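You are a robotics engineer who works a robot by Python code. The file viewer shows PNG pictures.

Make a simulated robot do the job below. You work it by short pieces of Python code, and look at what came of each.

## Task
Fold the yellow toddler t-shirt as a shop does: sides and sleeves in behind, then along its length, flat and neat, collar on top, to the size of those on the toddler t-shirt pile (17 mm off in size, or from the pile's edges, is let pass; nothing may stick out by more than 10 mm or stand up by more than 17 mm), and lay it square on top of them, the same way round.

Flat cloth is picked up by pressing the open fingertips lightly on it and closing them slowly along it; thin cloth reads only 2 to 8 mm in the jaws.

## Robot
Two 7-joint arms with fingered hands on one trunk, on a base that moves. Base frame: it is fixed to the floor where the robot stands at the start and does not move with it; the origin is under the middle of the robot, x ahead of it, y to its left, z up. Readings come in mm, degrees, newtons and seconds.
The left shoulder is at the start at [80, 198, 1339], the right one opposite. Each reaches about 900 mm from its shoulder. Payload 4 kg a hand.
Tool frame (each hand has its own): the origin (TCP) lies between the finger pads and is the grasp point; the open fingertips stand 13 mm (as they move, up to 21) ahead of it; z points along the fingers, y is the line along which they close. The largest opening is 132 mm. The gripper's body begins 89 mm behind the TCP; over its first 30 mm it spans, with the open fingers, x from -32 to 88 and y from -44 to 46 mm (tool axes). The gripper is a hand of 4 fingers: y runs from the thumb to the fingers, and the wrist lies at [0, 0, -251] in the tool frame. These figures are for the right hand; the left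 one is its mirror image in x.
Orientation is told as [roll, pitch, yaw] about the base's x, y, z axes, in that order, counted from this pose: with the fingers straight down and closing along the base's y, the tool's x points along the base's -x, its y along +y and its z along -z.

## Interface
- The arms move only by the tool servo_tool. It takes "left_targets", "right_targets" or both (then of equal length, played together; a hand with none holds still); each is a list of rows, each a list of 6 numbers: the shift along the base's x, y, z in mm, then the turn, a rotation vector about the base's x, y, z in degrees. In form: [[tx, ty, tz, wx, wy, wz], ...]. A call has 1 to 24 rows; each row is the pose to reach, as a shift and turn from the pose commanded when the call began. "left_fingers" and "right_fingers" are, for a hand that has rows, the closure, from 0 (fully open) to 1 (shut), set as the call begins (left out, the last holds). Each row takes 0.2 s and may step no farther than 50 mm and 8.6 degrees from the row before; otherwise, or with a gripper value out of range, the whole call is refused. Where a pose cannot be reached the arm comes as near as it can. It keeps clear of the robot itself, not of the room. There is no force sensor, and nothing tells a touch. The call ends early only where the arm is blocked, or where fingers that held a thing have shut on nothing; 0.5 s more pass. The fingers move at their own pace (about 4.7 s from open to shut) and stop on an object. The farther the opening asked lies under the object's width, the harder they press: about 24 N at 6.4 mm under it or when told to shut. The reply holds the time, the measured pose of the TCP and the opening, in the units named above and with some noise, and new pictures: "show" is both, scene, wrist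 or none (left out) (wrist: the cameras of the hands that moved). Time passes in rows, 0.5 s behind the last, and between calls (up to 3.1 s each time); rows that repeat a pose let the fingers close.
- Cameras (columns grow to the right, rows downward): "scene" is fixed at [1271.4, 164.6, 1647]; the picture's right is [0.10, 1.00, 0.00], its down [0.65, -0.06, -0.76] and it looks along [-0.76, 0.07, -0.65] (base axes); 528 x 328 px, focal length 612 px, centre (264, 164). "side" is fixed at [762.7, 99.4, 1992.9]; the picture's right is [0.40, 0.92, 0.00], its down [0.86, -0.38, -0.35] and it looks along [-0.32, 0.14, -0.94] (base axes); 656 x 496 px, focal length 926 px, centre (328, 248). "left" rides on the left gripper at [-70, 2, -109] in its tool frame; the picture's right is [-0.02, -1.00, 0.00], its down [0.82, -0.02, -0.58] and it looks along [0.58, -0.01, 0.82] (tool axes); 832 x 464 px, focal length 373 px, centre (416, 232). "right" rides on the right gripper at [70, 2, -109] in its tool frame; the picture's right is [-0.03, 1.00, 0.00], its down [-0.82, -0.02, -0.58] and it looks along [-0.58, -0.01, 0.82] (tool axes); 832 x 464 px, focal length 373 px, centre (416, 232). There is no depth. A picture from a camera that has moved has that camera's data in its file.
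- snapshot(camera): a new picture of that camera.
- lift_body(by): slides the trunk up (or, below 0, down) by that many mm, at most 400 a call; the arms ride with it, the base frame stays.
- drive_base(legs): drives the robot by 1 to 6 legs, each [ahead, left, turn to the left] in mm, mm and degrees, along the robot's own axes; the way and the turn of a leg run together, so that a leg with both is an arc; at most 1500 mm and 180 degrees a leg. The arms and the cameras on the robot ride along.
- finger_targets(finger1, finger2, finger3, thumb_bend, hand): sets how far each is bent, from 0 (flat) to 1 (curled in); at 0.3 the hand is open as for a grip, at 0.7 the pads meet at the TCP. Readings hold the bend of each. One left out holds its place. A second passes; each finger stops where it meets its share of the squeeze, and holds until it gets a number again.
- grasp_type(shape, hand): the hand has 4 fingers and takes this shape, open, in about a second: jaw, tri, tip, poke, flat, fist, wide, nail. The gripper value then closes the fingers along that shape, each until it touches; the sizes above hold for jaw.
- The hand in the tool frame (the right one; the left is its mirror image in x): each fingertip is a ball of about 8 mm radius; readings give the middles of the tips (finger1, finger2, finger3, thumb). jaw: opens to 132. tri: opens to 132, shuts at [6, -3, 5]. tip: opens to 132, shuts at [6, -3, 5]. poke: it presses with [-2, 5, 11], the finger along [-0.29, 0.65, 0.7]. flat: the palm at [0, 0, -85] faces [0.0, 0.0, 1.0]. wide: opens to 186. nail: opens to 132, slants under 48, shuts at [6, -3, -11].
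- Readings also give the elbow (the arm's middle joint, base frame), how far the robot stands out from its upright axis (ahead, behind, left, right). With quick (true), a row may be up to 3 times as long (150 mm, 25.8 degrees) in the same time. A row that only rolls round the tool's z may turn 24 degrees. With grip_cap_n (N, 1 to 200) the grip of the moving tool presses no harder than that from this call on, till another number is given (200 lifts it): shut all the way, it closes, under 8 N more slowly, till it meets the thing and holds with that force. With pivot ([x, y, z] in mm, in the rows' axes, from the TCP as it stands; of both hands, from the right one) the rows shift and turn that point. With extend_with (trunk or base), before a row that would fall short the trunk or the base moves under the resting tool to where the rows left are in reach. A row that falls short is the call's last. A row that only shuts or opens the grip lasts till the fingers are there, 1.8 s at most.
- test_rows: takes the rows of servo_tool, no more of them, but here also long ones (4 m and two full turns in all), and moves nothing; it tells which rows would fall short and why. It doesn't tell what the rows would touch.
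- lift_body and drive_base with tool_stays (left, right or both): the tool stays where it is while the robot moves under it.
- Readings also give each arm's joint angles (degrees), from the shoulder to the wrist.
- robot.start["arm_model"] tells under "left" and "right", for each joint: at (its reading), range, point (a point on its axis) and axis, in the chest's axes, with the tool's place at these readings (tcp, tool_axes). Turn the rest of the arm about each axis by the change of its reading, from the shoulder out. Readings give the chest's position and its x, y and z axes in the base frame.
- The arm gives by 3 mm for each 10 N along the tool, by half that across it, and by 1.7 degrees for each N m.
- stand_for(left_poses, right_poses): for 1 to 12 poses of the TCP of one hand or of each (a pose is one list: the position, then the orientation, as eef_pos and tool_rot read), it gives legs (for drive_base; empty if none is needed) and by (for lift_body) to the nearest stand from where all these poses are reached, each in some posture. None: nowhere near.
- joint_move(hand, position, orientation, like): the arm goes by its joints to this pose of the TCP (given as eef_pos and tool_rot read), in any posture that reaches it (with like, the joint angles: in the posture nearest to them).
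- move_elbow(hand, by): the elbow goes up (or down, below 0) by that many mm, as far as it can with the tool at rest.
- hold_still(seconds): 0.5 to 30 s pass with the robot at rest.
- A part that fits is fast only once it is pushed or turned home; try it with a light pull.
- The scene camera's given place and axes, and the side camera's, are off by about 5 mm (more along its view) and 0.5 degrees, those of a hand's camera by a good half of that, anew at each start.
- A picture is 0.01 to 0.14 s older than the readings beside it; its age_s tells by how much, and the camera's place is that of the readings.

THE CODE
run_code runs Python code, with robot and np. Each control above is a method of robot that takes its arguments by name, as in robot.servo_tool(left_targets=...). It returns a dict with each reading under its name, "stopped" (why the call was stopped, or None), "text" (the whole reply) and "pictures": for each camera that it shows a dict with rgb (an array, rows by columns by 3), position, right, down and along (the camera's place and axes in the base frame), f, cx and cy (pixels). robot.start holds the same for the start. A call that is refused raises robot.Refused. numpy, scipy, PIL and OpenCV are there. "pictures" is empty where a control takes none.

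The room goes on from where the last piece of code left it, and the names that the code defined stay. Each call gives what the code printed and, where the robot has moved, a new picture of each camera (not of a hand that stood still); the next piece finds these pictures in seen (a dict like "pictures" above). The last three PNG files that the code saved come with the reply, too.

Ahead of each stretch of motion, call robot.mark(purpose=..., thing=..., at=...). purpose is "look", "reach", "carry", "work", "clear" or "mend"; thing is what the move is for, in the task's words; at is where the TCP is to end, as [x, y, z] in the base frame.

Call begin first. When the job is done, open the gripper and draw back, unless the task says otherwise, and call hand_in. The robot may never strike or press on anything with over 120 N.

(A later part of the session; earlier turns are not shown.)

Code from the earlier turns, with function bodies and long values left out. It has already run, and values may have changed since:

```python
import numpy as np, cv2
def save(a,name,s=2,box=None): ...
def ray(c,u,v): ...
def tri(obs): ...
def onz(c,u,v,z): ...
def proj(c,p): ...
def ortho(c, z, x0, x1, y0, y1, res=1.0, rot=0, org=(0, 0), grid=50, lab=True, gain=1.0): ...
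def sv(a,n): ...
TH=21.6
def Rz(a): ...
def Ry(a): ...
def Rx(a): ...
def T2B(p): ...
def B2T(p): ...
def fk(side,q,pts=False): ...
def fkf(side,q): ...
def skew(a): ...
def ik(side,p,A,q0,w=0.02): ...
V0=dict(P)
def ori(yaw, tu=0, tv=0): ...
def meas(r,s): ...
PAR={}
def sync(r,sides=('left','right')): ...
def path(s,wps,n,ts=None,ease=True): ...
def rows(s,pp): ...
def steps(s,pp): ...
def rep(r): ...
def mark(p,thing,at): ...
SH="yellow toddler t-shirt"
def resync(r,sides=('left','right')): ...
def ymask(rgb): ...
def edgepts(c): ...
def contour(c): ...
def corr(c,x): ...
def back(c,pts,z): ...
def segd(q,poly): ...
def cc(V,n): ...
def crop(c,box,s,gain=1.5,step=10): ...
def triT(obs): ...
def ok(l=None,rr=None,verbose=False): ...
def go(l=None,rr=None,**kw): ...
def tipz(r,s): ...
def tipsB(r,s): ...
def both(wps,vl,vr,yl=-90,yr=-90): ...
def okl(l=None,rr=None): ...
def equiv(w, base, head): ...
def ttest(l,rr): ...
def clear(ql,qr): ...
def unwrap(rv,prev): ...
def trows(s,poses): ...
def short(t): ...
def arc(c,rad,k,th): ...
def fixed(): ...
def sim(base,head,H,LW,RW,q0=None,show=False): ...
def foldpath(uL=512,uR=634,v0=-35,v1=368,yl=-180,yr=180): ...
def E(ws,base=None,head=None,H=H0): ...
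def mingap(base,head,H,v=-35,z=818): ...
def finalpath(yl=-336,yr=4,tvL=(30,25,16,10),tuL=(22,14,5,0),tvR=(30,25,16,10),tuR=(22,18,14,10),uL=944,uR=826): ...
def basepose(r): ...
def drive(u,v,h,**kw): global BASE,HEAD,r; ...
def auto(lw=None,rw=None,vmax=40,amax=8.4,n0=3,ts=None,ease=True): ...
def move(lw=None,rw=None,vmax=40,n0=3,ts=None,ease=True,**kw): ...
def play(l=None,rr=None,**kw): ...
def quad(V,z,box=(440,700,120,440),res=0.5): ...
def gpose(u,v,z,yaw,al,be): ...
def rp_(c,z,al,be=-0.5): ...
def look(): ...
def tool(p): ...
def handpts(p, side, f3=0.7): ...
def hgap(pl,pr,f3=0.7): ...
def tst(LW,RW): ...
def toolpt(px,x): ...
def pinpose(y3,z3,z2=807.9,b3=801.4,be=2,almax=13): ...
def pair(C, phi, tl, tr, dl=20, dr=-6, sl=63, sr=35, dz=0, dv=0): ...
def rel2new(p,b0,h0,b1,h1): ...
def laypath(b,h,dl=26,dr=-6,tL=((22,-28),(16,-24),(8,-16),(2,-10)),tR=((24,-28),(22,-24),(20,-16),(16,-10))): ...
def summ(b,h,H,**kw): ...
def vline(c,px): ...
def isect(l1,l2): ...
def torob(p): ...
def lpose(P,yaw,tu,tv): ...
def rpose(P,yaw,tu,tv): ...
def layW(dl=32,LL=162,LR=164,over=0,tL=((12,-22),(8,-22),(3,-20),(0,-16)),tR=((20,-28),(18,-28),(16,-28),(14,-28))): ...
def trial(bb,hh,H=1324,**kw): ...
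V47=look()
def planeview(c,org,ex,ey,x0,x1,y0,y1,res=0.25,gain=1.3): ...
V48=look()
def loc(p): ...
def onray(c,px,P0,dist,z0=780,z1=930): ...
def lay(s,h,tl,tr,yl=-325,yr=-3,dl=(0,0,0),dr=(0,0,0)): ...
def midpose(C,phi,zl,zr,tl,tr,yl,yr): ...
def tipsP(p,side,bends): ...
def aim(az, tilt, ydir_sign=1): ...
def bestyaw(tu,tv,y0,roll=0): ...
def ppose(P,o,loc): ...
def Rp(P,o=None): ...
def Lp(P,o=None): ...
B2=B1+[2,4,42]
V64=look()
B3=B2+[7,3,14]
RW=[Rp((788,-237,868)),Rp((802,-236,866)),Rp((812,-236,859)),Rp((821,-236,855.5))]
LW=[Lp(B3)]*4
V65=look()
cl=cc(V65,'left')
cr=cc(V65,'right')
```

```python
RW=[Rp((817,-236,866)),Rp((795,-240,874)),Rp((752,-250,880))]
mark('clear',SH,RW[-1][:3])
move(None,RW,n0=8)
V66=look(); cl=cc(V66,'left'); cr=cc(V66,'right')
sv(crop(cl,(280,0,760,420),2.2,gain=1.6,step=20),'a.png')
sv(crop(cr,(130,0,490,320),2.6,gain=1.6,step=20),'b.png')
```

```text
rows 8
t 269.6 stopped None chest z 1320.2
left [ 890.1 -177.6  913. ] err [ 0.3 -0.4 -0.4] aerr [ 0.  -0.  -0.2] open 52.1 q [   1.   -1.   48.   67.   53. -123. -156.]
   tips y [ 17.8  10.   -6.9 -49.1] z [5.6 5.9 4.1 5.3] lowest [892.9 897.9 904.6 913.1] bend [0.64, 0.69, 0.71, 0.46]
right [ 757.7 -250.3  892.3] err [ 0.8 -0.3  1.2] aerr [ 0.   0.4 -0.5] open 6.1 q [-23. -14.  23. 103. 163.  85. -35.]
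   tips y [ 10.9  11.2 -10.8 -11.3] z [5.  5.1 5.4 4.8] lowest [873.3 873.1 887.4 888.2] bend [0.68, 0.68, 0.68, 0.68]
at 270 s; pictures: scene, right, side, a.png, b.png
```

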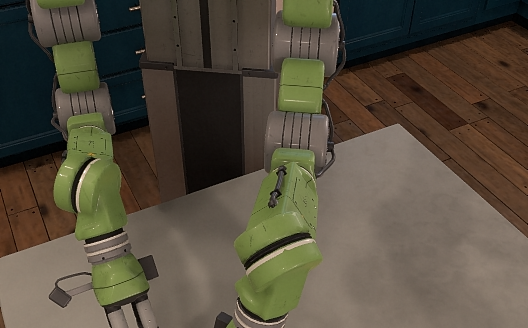

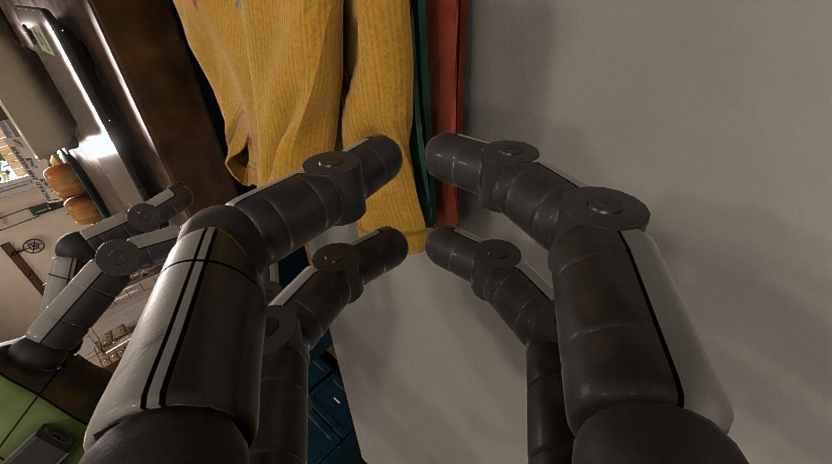

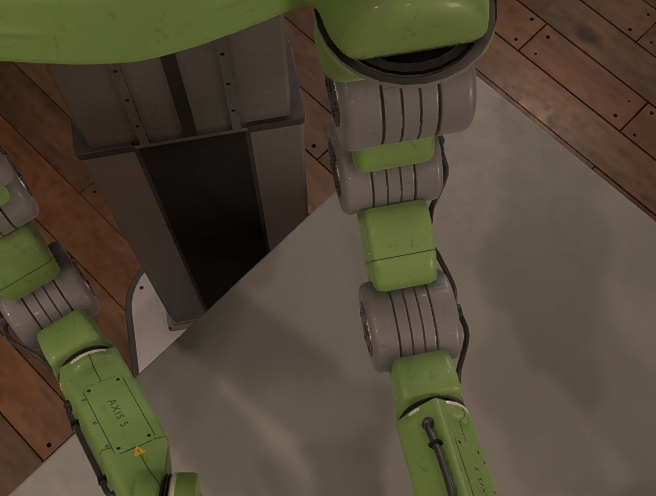

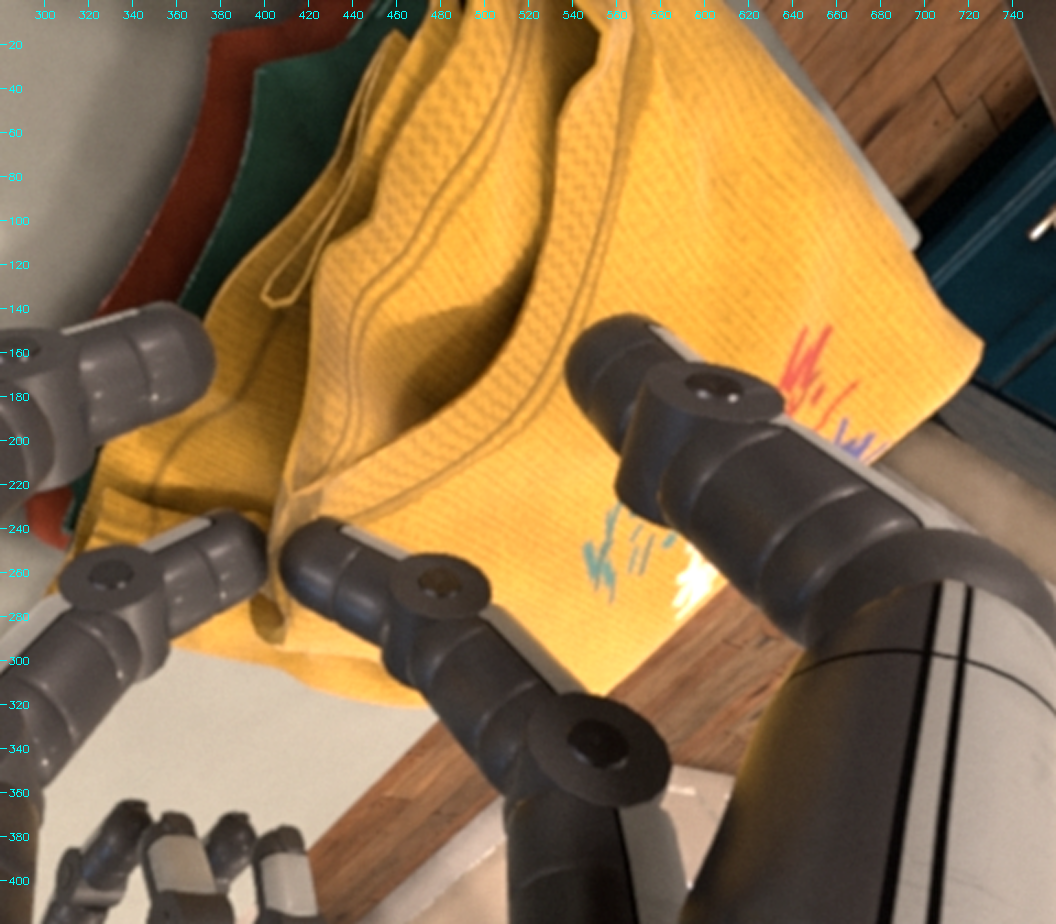

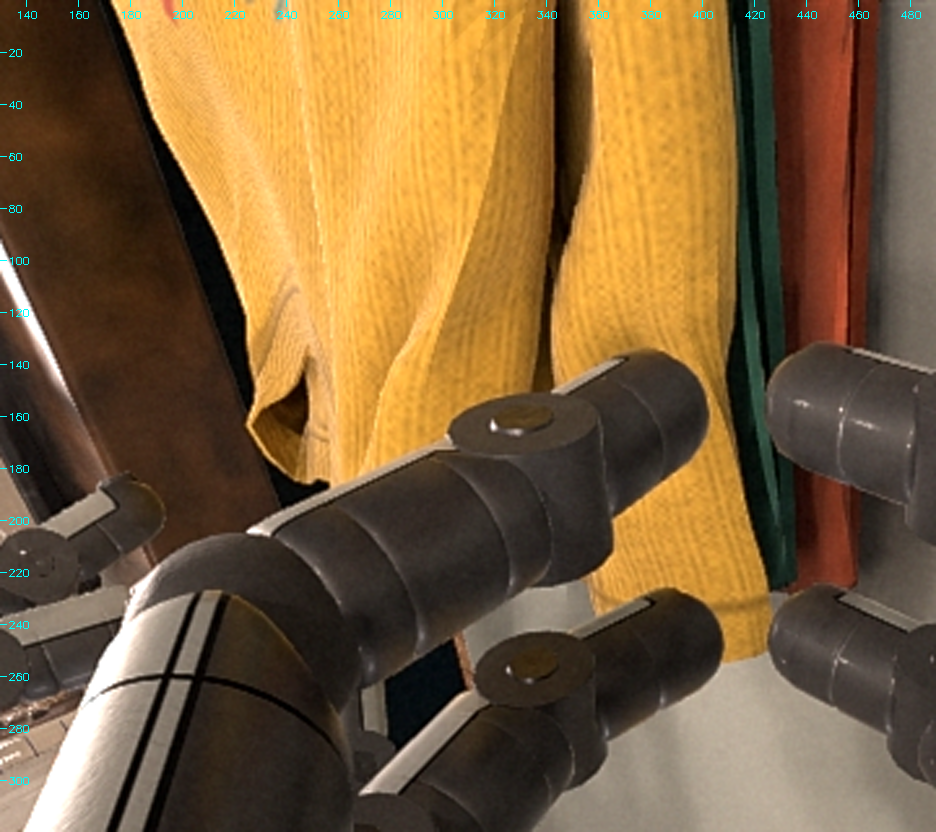

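```python
B4=np.array([823,-172,867.])
LW=[Lp((848,-179,903)),Lp((828,-174,885)),Lp(B4)]
print([hgap(a_,PAR['right'])[0] for a_ in LW],tst(LW,[PAR['right']]*3))
mark('mend',SH,LW[-1][:3])
move(LW,None,n0=10)
V67=look(); cl=cc(V67,'left'); cr=cc(V67,'right')
sv(crop(cl,(280,0,800,420),2.2,gain=1.4,step=20),'a.png')
sv(crop(cr,(130,0,490,320),2.6,gain=1.6,step=20),'b.png')
sv(ortho(cl,862,760,1020,-430,-130,res=0.5,rot=TH,grid=20,gain=1.3),'c.png')
```

```text
[np.float64(67.3), np.float64(55.7), np.float64(55.3)] (True, 'every row is in reach')
rows 10
t 272.2 stopped None chest z 1320.2
left [ 841.3 -166.2  871.9] err [ 0.5 -0.  -0.5] aerr [ 0.  -0.  -0.2] open 52.1 q [  -2.  -12.   46.   76.   49. -117. -157.]
   tips y [ 17.8  10.   -6.9 -49.1] z [5.6 5.9 4.1 5.3] lowest [851.8 856.8 863.5 872. ] bend [0.64, 0.69, 0.71, 0.46]
right [ 757.6 -250.   892.8] err [ 0.7 -0.   1.7] aerr [ 0.   0.4 -0.5] open 6.1 q [-23. -14.  23. 103. 163.  85. -35.]
   tips y [ 10.9  11.2 -10.8 -11.3] z [5.  5.1 5.4 4.8] lowest [873.8 873.6 887.9 888.7] bend [0.68, 0.68, 0.68, 0.68]
at 273 s; pictures: scene, left, side, a.png, b.png, c.png
```

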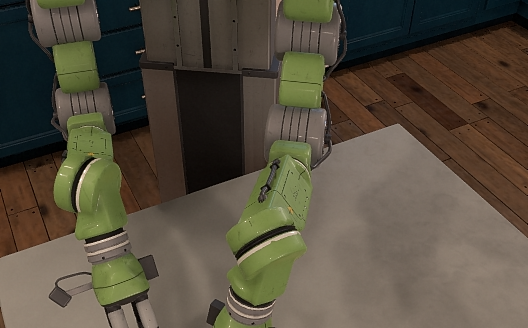

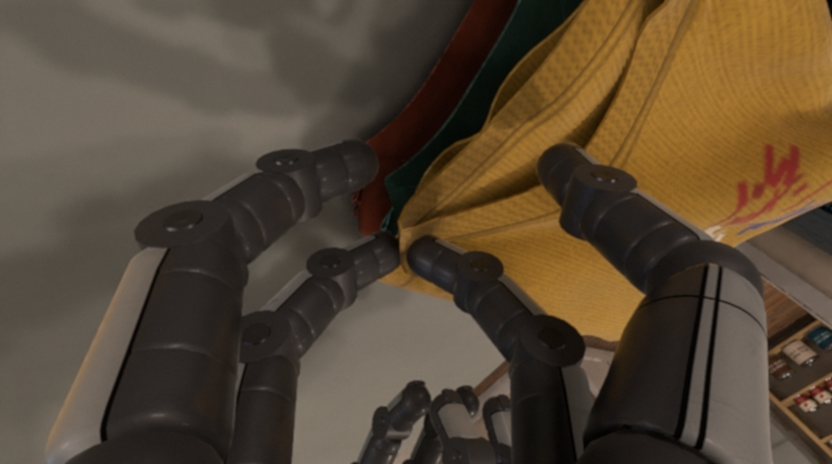

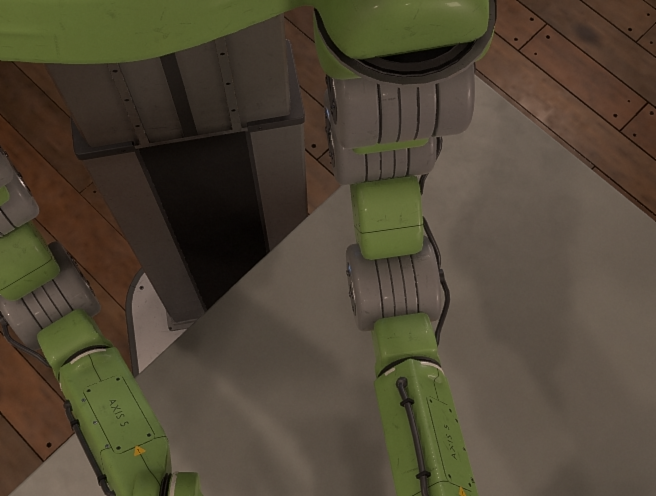

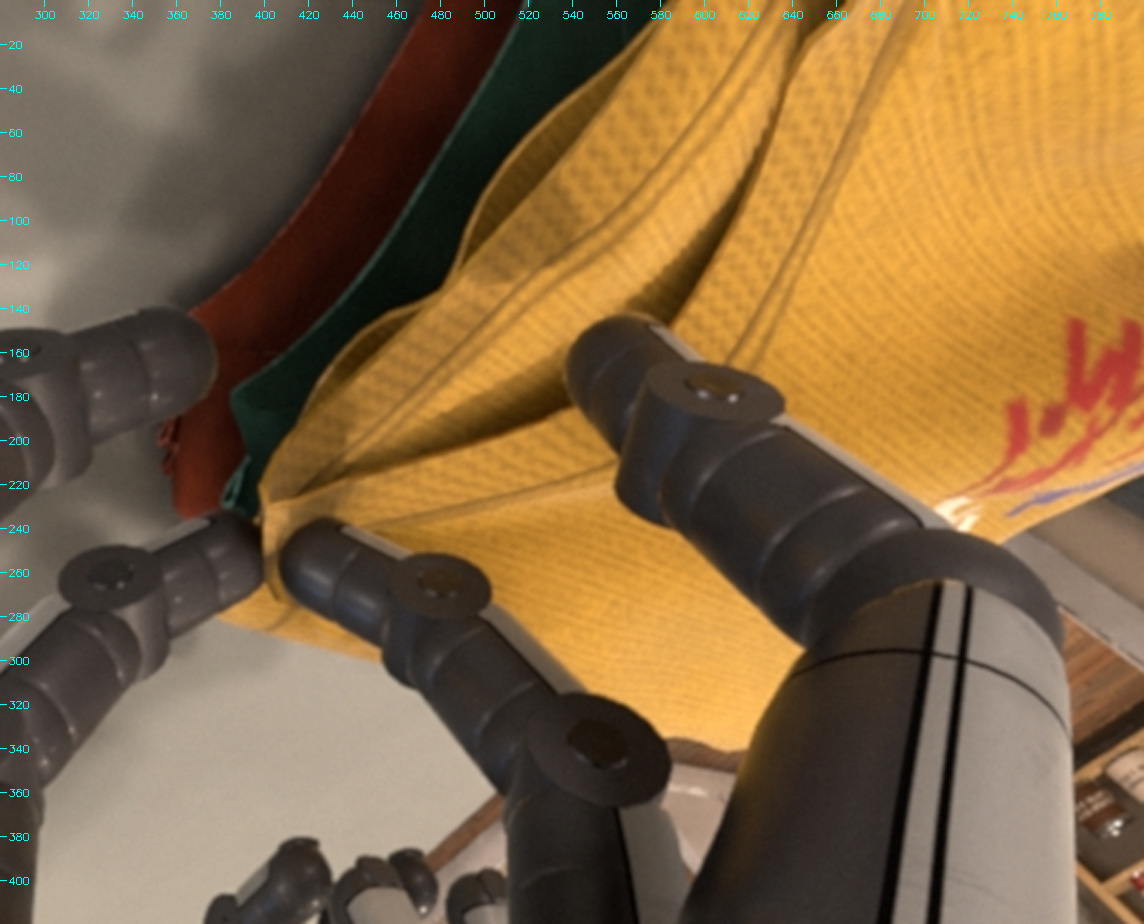

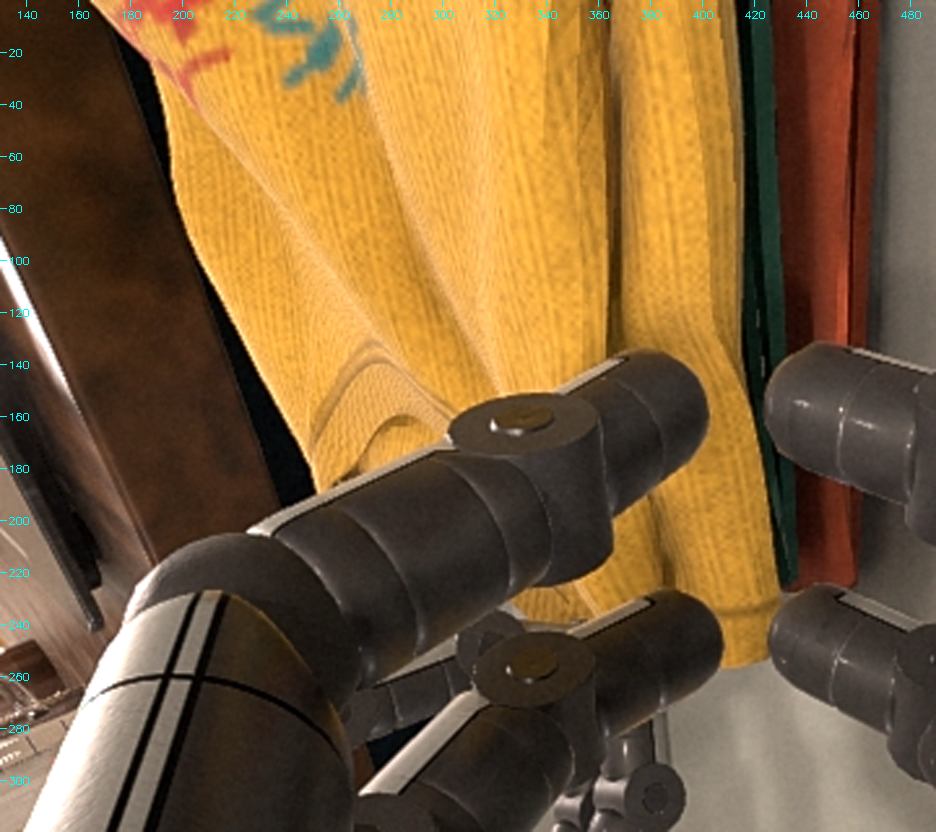

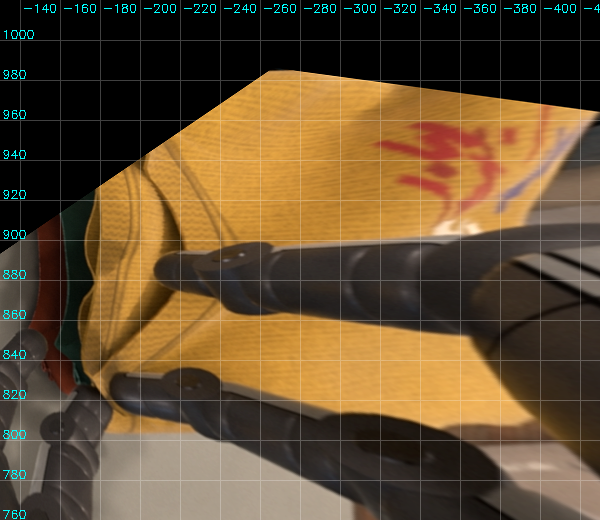

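```python
for z in (856,862,868,874,880):
    print(z,'collar edge R',back(cr,[(383,200),(364,120),(363,50),(361,0)],z)[:,:2].round(0).tolist(),'L',back(cl,[(410,282),(455,295),(577,336),(615,340)],z)[:,:2].round(0).tolist())
o=[np.array(ortho(c_,z_,860,1000,-400,-240,res=0.5,rot=TH,grid=20,gain=1.4)) for c_ in (cl,cr) for z_ in (862,868,874,880)]
sv(np.vstack([np.hstack(o[:4]),np.hstack(o[4:])]),'a.png')
```

```text
856 collar edge R [[815.0, -217.0], [824.0, -259.0], [819.0, -291.0], [817.0, -309.0]] L [[804.0, -203.0], [804.0, -233.0], [800.0, -359.0], [806.0, -407.0]]
862 collar edge R [[809.0, -222.0], [816.0, -262.0], [812.0, -292.0], [810.0, -310.0]] L [[808.0, -197.0], [808.0, -225.0], [804.0, -346.0], [810.0, -391.0]]
868 collar edge R [[802.0, -227.0], [809.0, -265.0], [805.0, -294.0], [803.0, -310.0]] L [[813.0, -192.0], [813.0, -218.0], [809.0, -332.0], [815.0, -375.0]]
874 collar edge R [[795.0, -233.0], [802.0, -268.0], [798.0, -295.0], [797.0, -311.0]] L [[817.0, -186.0], [817.0, -211.0], [814.0, -318.0], [819.0, -358.0]]
880 collar edge R [[788.0, -238.0], [795.0, -271.0], [791.0, -296.0], [790.0, -311.0]] L [[822.0, -181.0], [822.0, -204.0], [819.0, -304.0], [824.0, -342.0]]
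at 273 s; pictures: a.png
```

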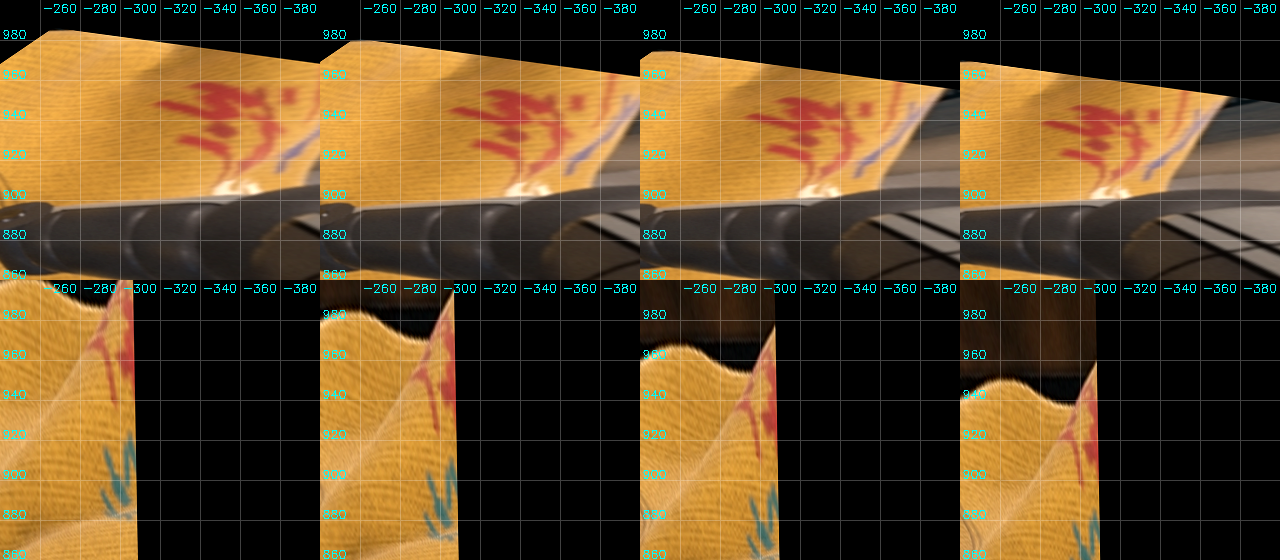

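```python
mark('clear',SH,Lp(B4+[0,20,10])[:3])
r=robot.finger_targets(finger1=0.60,finger2=0.58,finger3=0.68,thumb_bend=0.45,hand='left')
LW=[Lp(B4+[-4,10,-1]),Lp(B4+[-4,22,6]),Lp(B4+[20,22,45]),np.array([945,-205,955,-325,0,-12])]
RW=[PAR['right'],PAR['right']+[0,0,5,-5,-2,0],np.array([765,-250,925,50,28,-4]),np.array([785,-250,955,5,14,-8])]
print([hgap(a_,b_)[0] for a_,b_ in zip(LW,RW)],tst(LW,RW))
```

```text
[np.float64(56.1), np.float64(62.4), np.float64(80.4), np.float64(89.3)] (True, 'every row is in reach')
at 274 s; pictures: scene, left, side
```

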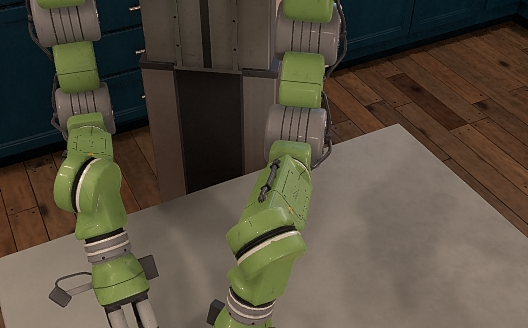

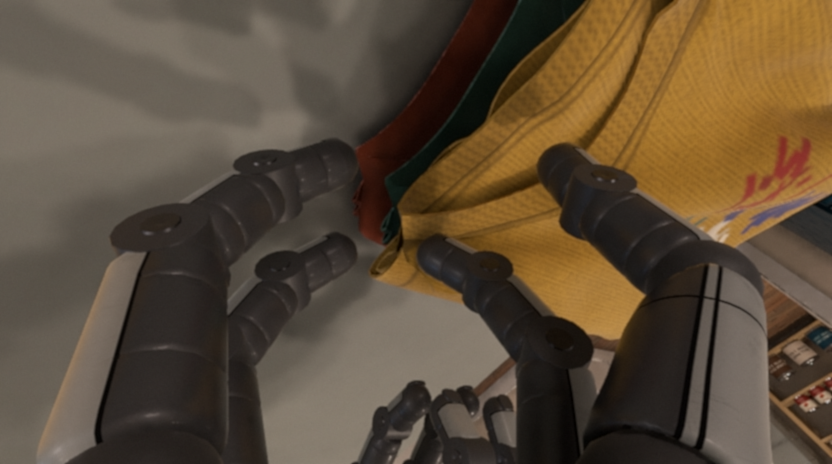

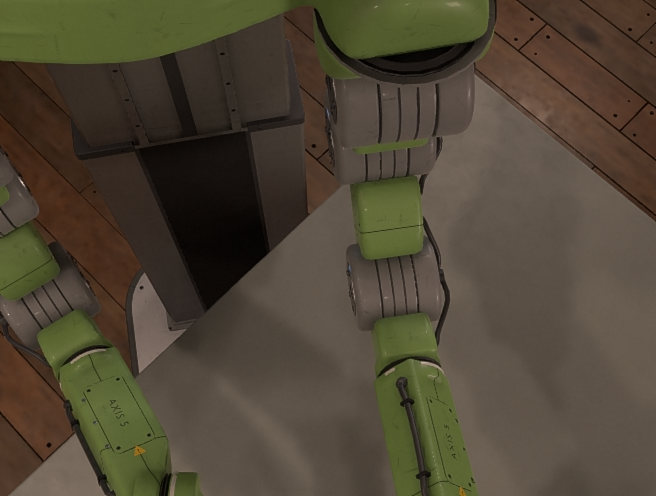

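```python
LW=[Lp(B4+[4,8,22]),np.array([895,-170,935,-325,3,-15]),np.array([950,-185,962,-325,0,-14])]
RW=[PAR['right']+[0,-5,20,0,-3,0],np.array([805,-295,950,90,26,0]),np.array([875,-340,968,90,12,2])]
print([hgap(a_,b_)[0] for a_,b_ in zip(LW,RW)],tst(LW,RW))
mark('look',SH,RW[-1][:3])
move(LW,RW,n0=14,lf=0.0,rf=0.0)
V68=look(); cl=cc(V68,'left'); cr=cc(V68,'right')
a=ortho(cr,860,750,1030,-440,-130,res=0.5,rot=TH,grid=20)
b=ortho(cl,860,750,1030,-440,-130,res=0.5,rot=TH,grid=20)
sv(np.hstack([np.array(a),np.array(b)]),'a.png')
```

```text
[np.float64(63.0), np.float64(73.8), np.float64(80.8)] (True, 'every row is in reach')
rows 14
t 277.8 stopped None chest z 1320.2
left [ 951.  -185.4  961.2] err [ 1.  -0.4 -0.8] aerr [-0.1  0.2  0.1] open 131.0 q [   4.   19.   46.   47.   61. -132. -152.]
   tips y [ 74.1  73.9 -73.9 -74. ] z [5.3 5.9 4.7 5.2] lowest [930.8 935.5 965.8 960.1] bend [0.3, 0.3, 0.3, 0.3]
right [ 875.6 -339.3  969.3] err [0.6 0.7 1.3] aerr [-0.3  0.4 -0.4] open 130.6 q [-18.  38.  24.  48. 141. 124. -58.]
   tips y [ 73.6  73.9 -74.6 -74.4] z [4.8 4.7 4.9 5.5] lowest [941.3 942.4 972.  970.4] bend [0.3, 0.3, 0.3, 0.31]
at 278 s; pictures: scene, right, left, side, a.png
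```

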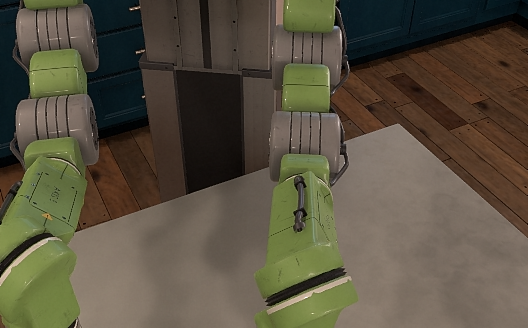

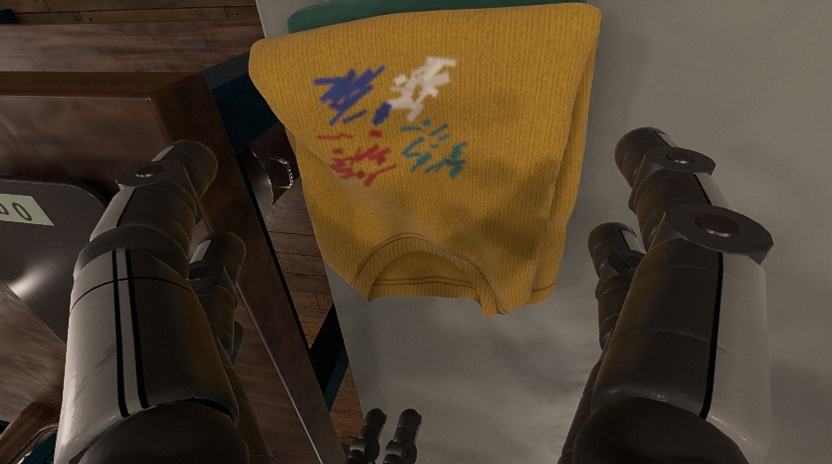

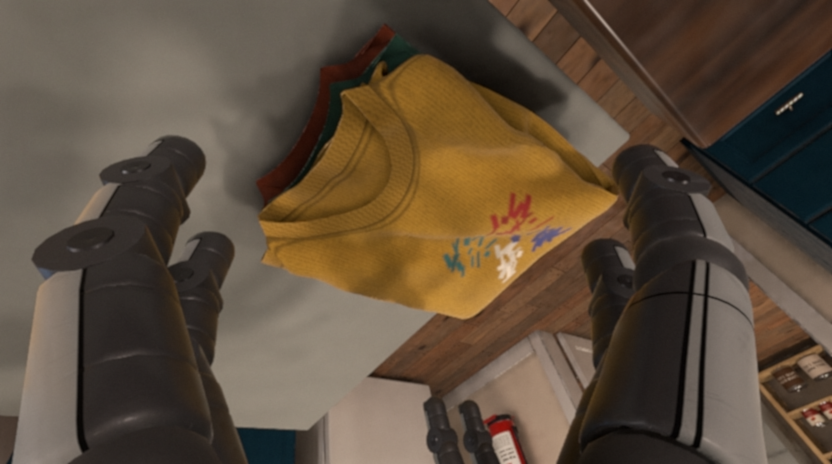

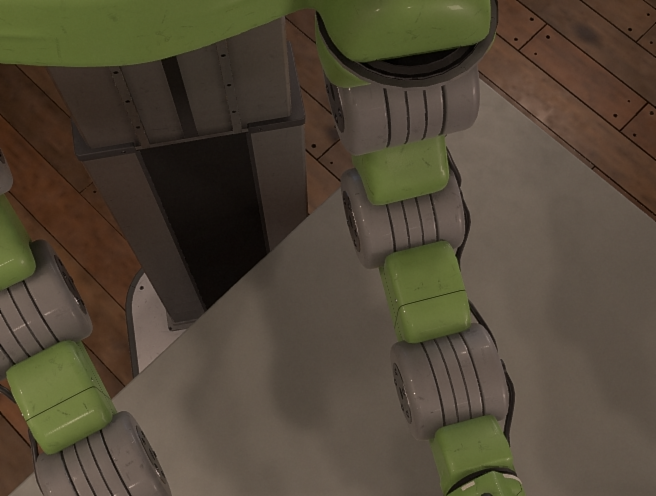

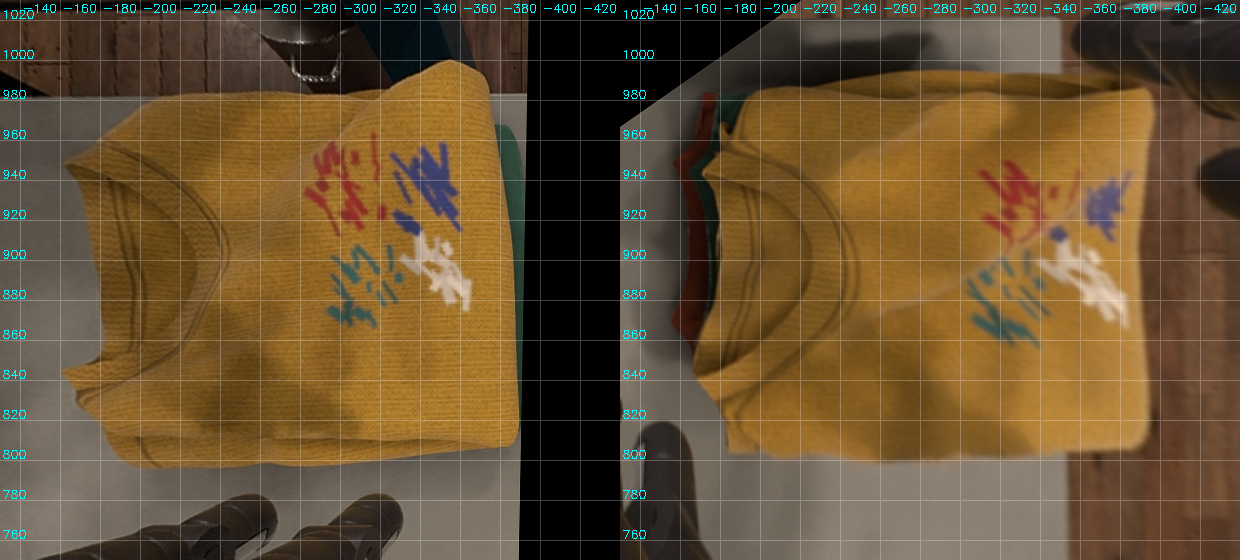

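```python
print(B2T(cl['position']).round(0),B2T(cr['position']).round(0))
sv(crop(cl,(245,15,640,335),3,gain=1.3,step=20),'a.png')
sv(crop(cr,(235,0,615,330),3,gain=1.4,step=20),'b.png')
```

```text
[1012. -122. 1057.] [ 852. -412. 1073.]
at 278 s; pictures: a.png, b.png
```

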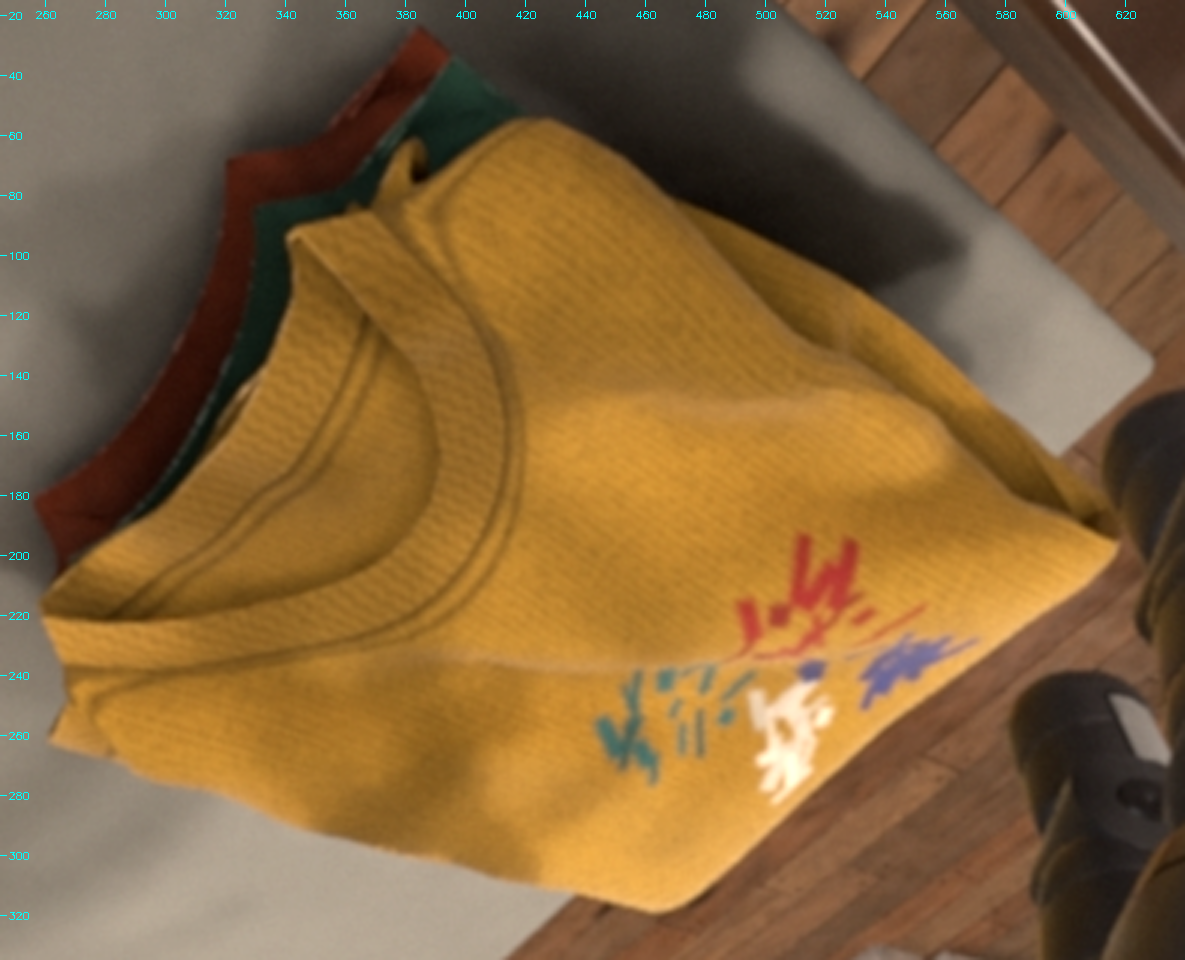

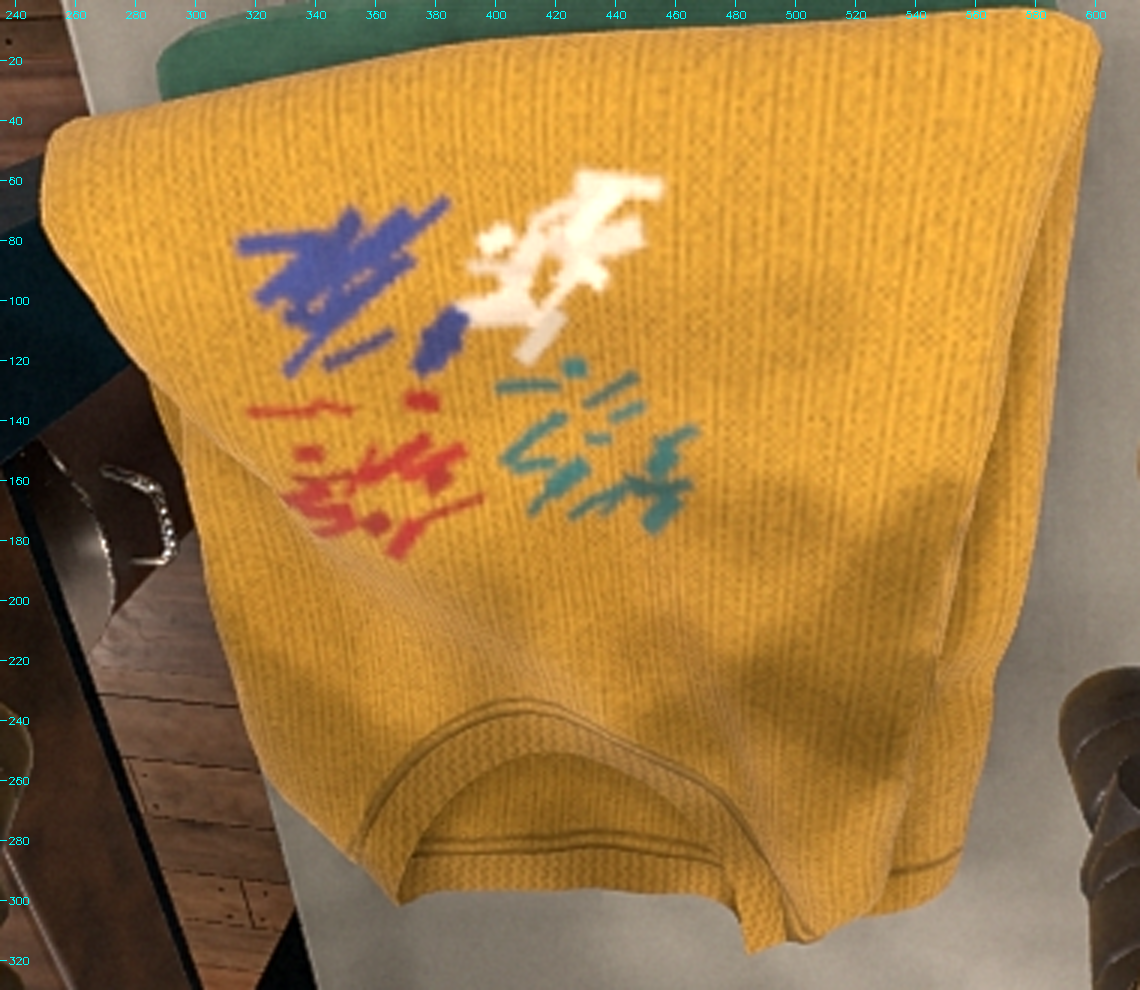

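```python
M={'near tip':((259,218),(485,316)),'far tip':((341,93),(368,301)),'far fold':((617,197),(249,68)),
'teal a':((444,254),(452,177)),'teal b':((462,276),(467,143)),'teal dot':((487,254),(426,122)),'teal c':((496,239),(401,128)),
'red end':((554,216),(317,137)),'red dot':((533,220),(337,151)),'red2':((492,215),(366,185)),'red dot2':((505,220),(360,174)),
'blue tip':((571,228),(314,81)),'blue low':((533,251),(384,67)),'blue dot':((515,238),(381,113)),'white':((502,282),(455,63)),'white2':((496,246),(409,120)),
'neck low':((385,190),(420,251)),'hem corner':((262,262),(545,298)),'shoulder':((268,247),(507,313))}
for k,(a_,b_) in M.items():
    print(k,triT([(cl,*a_),(cr,*b_)]))
print('green fold',back(cr,[(288,22),(300,10),(330,4),(585,2)],830)[:,:2].round(0).tolist())
print('green far sh',back(cl,[(396,34),(418,54),(330,84)],832)[:,:2].round(0).tolist(),'red',back(cl,[(384,25),(321,69),(257,182)],816)[:,:2].round(0).tolist())
for z in (842,850,858,866,874):
    print(z,'far edge L',back(cl,[(425,55),(470,80),(530,110),(570,145),(612,182),(510,127),(550,147),(585,180)],z)[:,:2].round(0).tolist())
    print('     R fold',back(cr,[(260,39),(330,25),(400,13),(500,8),(580,3),(602,17)],z)[:,:2].round(0).tolist(),'near',back(cr,[(590,110),(578,195),(566,230),(553,293)],z)[:,:2].round(0).tolist())
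```

```text
near tip (array([ 844.9, -166.5,  862.6]), [0.3, 0.3])
far tip (array([ 945.4, -169.4,  865.5]), [0.0, 0.0])
far fold (array([ 987.1, -363.9,  879.4]), [1.4, 1.4])
teal a (array([ 875.5, -298.1,  866.9]), [1.1, 1.1])
teal b (array([ 866.6, -323.7,  873.1]), [0.9, 0.9])
teal dot (array([ 891.3, -332.2,  866. ]), [0.9, 0.9])
teal c (array([ 906.8, -327.6,  864.9]), [0.9, 0.9])
red end (array([ 952.8, -328.3,  884.6]), [1.7, 1.7])
red dot (array([ 942.5, -319.3,  882.9]), [1.3, 1.3])
red2 (array([ 929. , -294. ,  877.3]), [1.0, 1.0])
red dot2 (array([ 931.1, -303.3,  880. ]), [1.3, 1.3])
blue tip (array([ 950.3, -357.9,  879.3]), [1.4, 1.4])
blue low (array([ 913.5, -363.1,  869.1]), [1.5, 1.5])
blue dot (array([ 917.1, -337.5,  868.6]), [0.7, 0.7])
white (array([ 874.6, -365.6,  871.3]), [0.8, 0.8])
white2 (array([ 901.4, -332.9,  865.6]), [0.8, 0.8])
neck low (array([ 899.8, -227.3,  858.3]), [1.2, 1.2])
hem corner (array([ 799.1, -186.5,  854.2]), [0.5, 0.5])
shoulder (array([ 828.3, -179.7,  868.1]), [0.2, 0.2])
green fold [[983.0, -379.0], [974.0, -385.0], [954.0, -388.0], [810.0, -386.0]]
green far sh [[979.0, -187.0], [978.0, -204.0], [935.0, -170.0]] red [[977.0, -183.0], [935.0, -164.0], [837.0, -163.0]]
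842 far edge L [[981.0, -204.0], [985.0, -236.0], [993.0, -284.0], [992.0, -333.0], [990.0, -397.0], [977.0, -281.0], [983.0, -320.0], [979.0, -373.0]]
     R fold [[998.0, -371.0], [951.0, -379.0], [908.0, -384.0], [854.0, -386.0], [815.0, -387.0], [803.0, -381.0]] near [[798.0, -333.0], [792.0, -276.0], [794.0, -246.0], [791.0, -181.0]]
850 far edge L [[982.0, -201.0], [986.0, -231.0], [994.0, -278.0], [993.0, -325.0], [991.0, -386.0], [979.0, -276.0], [984.0, -313.0], [980.0, -363.0]]
     R fold [[993.0, -373.0], [947.0, -380.0], [906.0, -385.0], [854.0, -387.0], [816.0, -388.0], [805.0, -382.0]] near [[800.0, -336.0], [794.0, -281.0], [796.0, -252.0], [793.0, -189.0]]
858 far edge L [[983.0, -198.0], [987.0, -227.0], [995.0, -272.0], [993.0, -317.0], [992.0, -376.0], [980.0, -270.0], [985.0, -306.0], [981.0, -354.0]]
     R fold [[988.0, -374.0], [944.0, -381.0], [904.0, -386.0], [854.0, -387.0], [817.0, -389.0], [806.0, -383.0]] near [[801.0, -339.0], [796.0, -285.0], [798.0, -258.0], [796.0, -197.0]]
866 far edge L [[985.0, -195.0], [988.0, -223.0], [995.0, -266.0], [994.0, -309.0], [992.0, -366.0], [981.0, -264.0], [986.0, -298.0], [982.0, -345.0]]
     R fold [[983.0, -375.0], [940.0, -382.0], [902.0, -387.0], [854.0, -388.0], [819.0, -390.0], [808.0, -384.0]] near [[803.0, -342.0], [798.0, -290.0], [800.0, -264.0], [798.0, -205.0]]
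874 far edge L [[986.0, -192.0], [989.0, -219.0], [996.0, -260.0], [995.0, -301.0], [993.0, -356.0], [982.0, -258.0], [987.0, -291.0], [984.0, -335.0]]
     R fold [[978.0, -377.0], [937.0, -383.0], [901.0, -388.0], [854.0, -389.0], [820.0, -391.0], [810.0, -385.0]] near [[805.0, -344.0], [800.0, -295.0], [802.0, -269.0], [800.0, -213.0]]
at 278 s; pictures: none, as the robot has not moved
```

```python
Q={'left':np.array(r['left_joint angles']),'right':np.array(r['right_joint angles'])}
for bv,H,tv_ in ((22.4,1320,-5),(22.4,1150,-5),(22.4,1150,-15),(22.4,1200,-22),(-40,1200,-8),(-80,1250,-5),(-80,1200,-5),(-120,1320,-5)):
    LWt=[PAR['left'],[990,-250,900,-290,0,-10],[992,-290,853,-270,0,tv_],[970,-290,853,-270,0,tv_],[945,-335,870,-270,0,tv_]]
    RWt=[PAR['right'],[790,-290,920,90,30,0],[770,-295,860,90,42,0],[817,-295,860,90,42,0],[817,-222,860,90,42,0]]
    out,q=sim((321.1,bv),-34.4,H,LWt,RWt)
    print(bv,H,tv_,'L',[(round(o[0][0][1]),round(o[0][0][3]),round(o[0][0][0][3])) for o in out[2:]],'R',[(round(o[0][1][1]),round(o[0][1][3])) for o in out[2:]],min(o[1][0] for o in out))
ims=[V0[k]['rgb'] for k in ('left','right') if k in V0]
sv(np.vstack(ims),'a.png')
sv(np.vstack([V47['right']['rgb'],V48['left']['rgb']]),'b.png')
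```

```text
22.4 1320 -5 L [(19, 678, 19), (9, 662, 19), (13, 669, 19)] R [(9, 441), (8, 477), (0, 466)] 109
22.4 1150 -5 L [(0, 644, 15), (0, 627, 18), (0, 639, 16)] R [(0, 361), (0, 405), (0, 391)] 52
22.4 1150 -15 L [(0, 618, 17), (0, 601, 19), (0, 609, 17)] R [(0, 361), (0, 405), (0, 391)] 61
22.4 1200 -22 L [(0, 610, 24), (0, 592, 28), (0, 597, 26)] R [(0, 379), (0, 420), (0, 407)] 71
-40 1200 -8 L [(0, 605, 19), (0, 587, 21), (0, 592, 19)] R [(0, 366), (0, 408), (0, 406)] 29
-80 1250 -5 L [(0, 601, 24), (0, 583, 27), (0, 584, 25)] R [(0, 386), (0, 427), (0, 432)] 13
-80 1200 -5 L [(0, 590, 18), (0, 572, 20), (0, 575, 18)] R [(0, 363), (0, 406), (0, 411)] 6
-120 1320 -5 L [(0, 603, 31), (0, 585, 35), (0, 581, 34)] R [(0, 429), (0, 466), (0, 476)] 9
at 278 s; pictures: a.png, b.png
```

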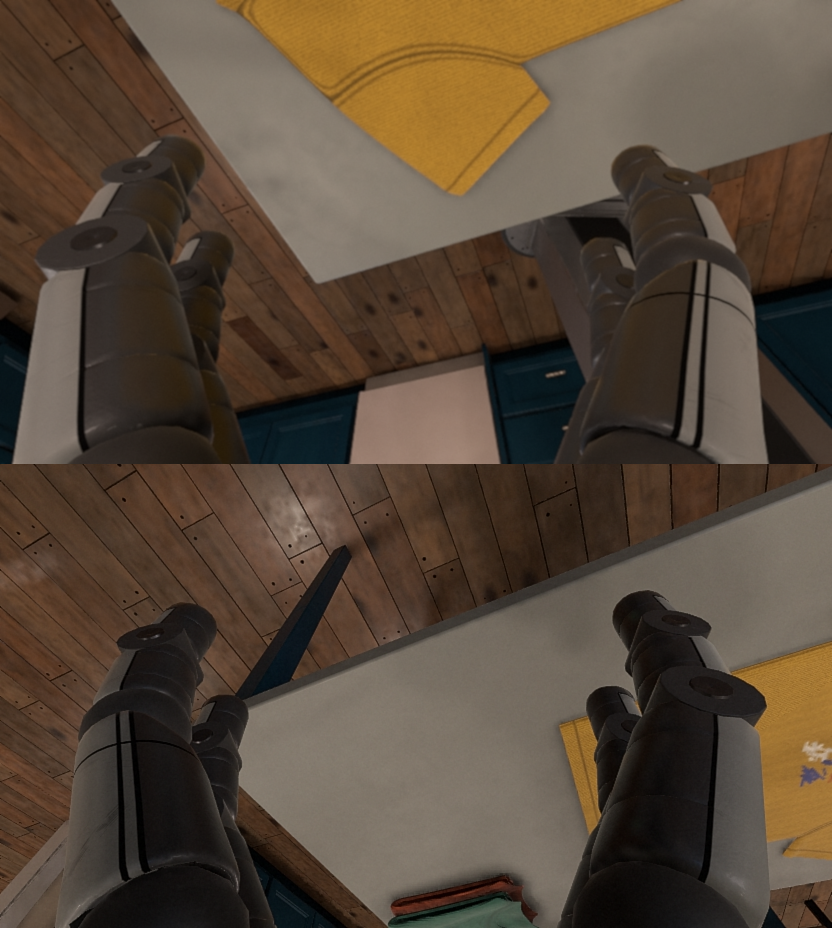

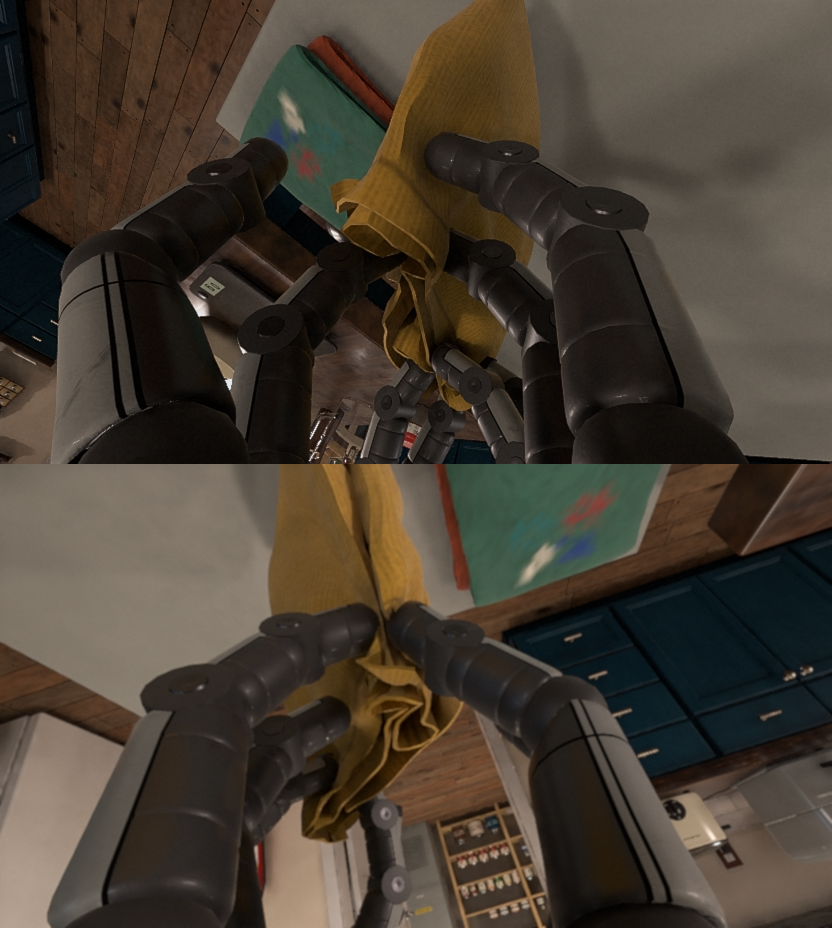

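```python
sv(crop(cl,(500,0,832,260),2.5,gain=1.8,step=20),'a.png')
sv(crop(cr,(0,0,380,464),2,gain=2.0,step=20),'b.png')
for a_ in ((683,141),(690,150)):
    for b_ in ((155,97),(200,72)):
        print(a_,b_,triT([(cl,*a_),(cr,*b_)]))
```

```text
(683, 141) (155, 97) (array([1039.1, -350. ,  891.6]), [2.3, 2.3])
(683, 141) (200, 72) (array([1032.5, -361.4,  874.3]), [8.8, 8.8])
(690, 150) (155, 97) (array([1036.5, -352.1,  896.6]), [0.4, 0.4])
(690, 150) (200, 72) (array([1029.7, -363.2,  880.3]), [10.6, 10.6])
at 278 s; pictures: a.png, b.png
```

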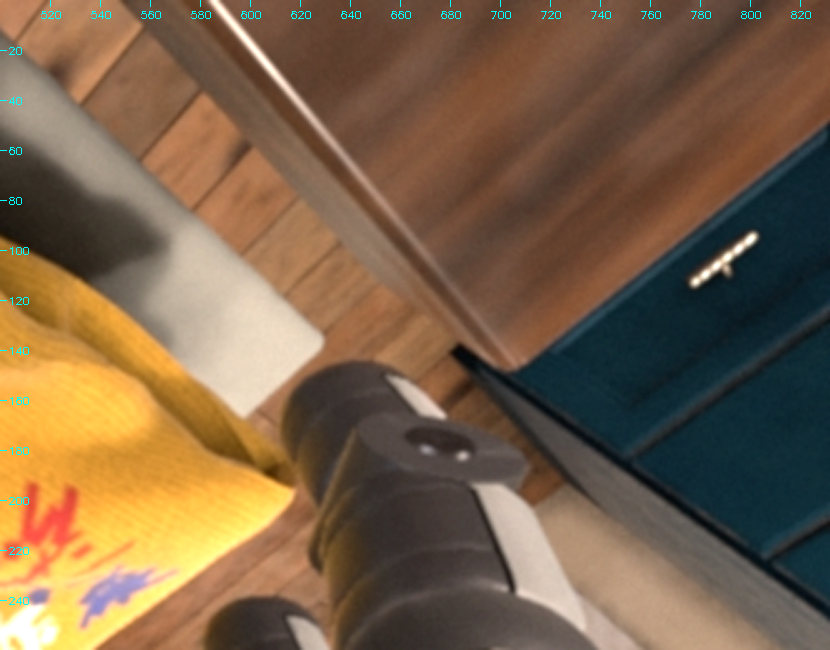

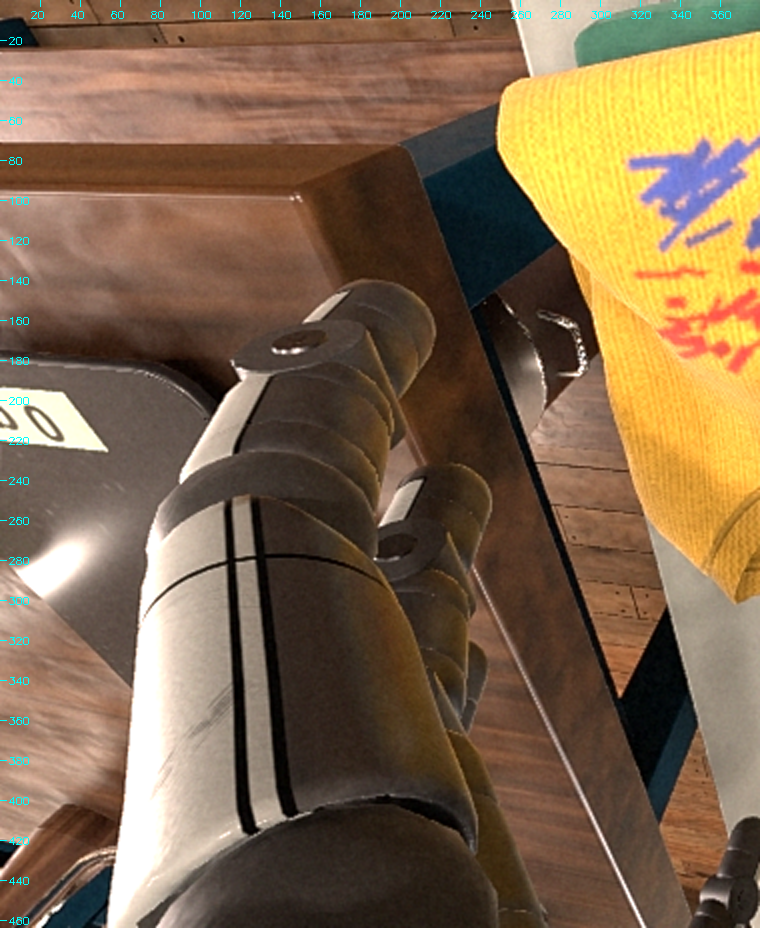

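```python
P,e=triT([(cl,707,146),(cr,148,98)]);print('top corner',P,e)
print('low corner',triT([(cl,681,137),(cr,203,73)]))
print(back(cl,[(587,0),(650,77),(707,146)],P[2]).round(0),back(cr,[(148,98),(238,285),(322,464)],P[2]).round(0))
```

```text
top corner [1041.6 -352.6  899.4] [2.0, 2.0]
low corner (array([1033.3, -360.2,  871.6]), [9.0, 9.0])
[[1043. -225.  899.]
 [1043. -281.  899.]
 [1043. -355.  899.]] [[1039. -352.  899.]
 [1036. -208.  899.]
 [1034.  124.  899.]]
at 278 s; pictures: none, as the robot has not moved
```

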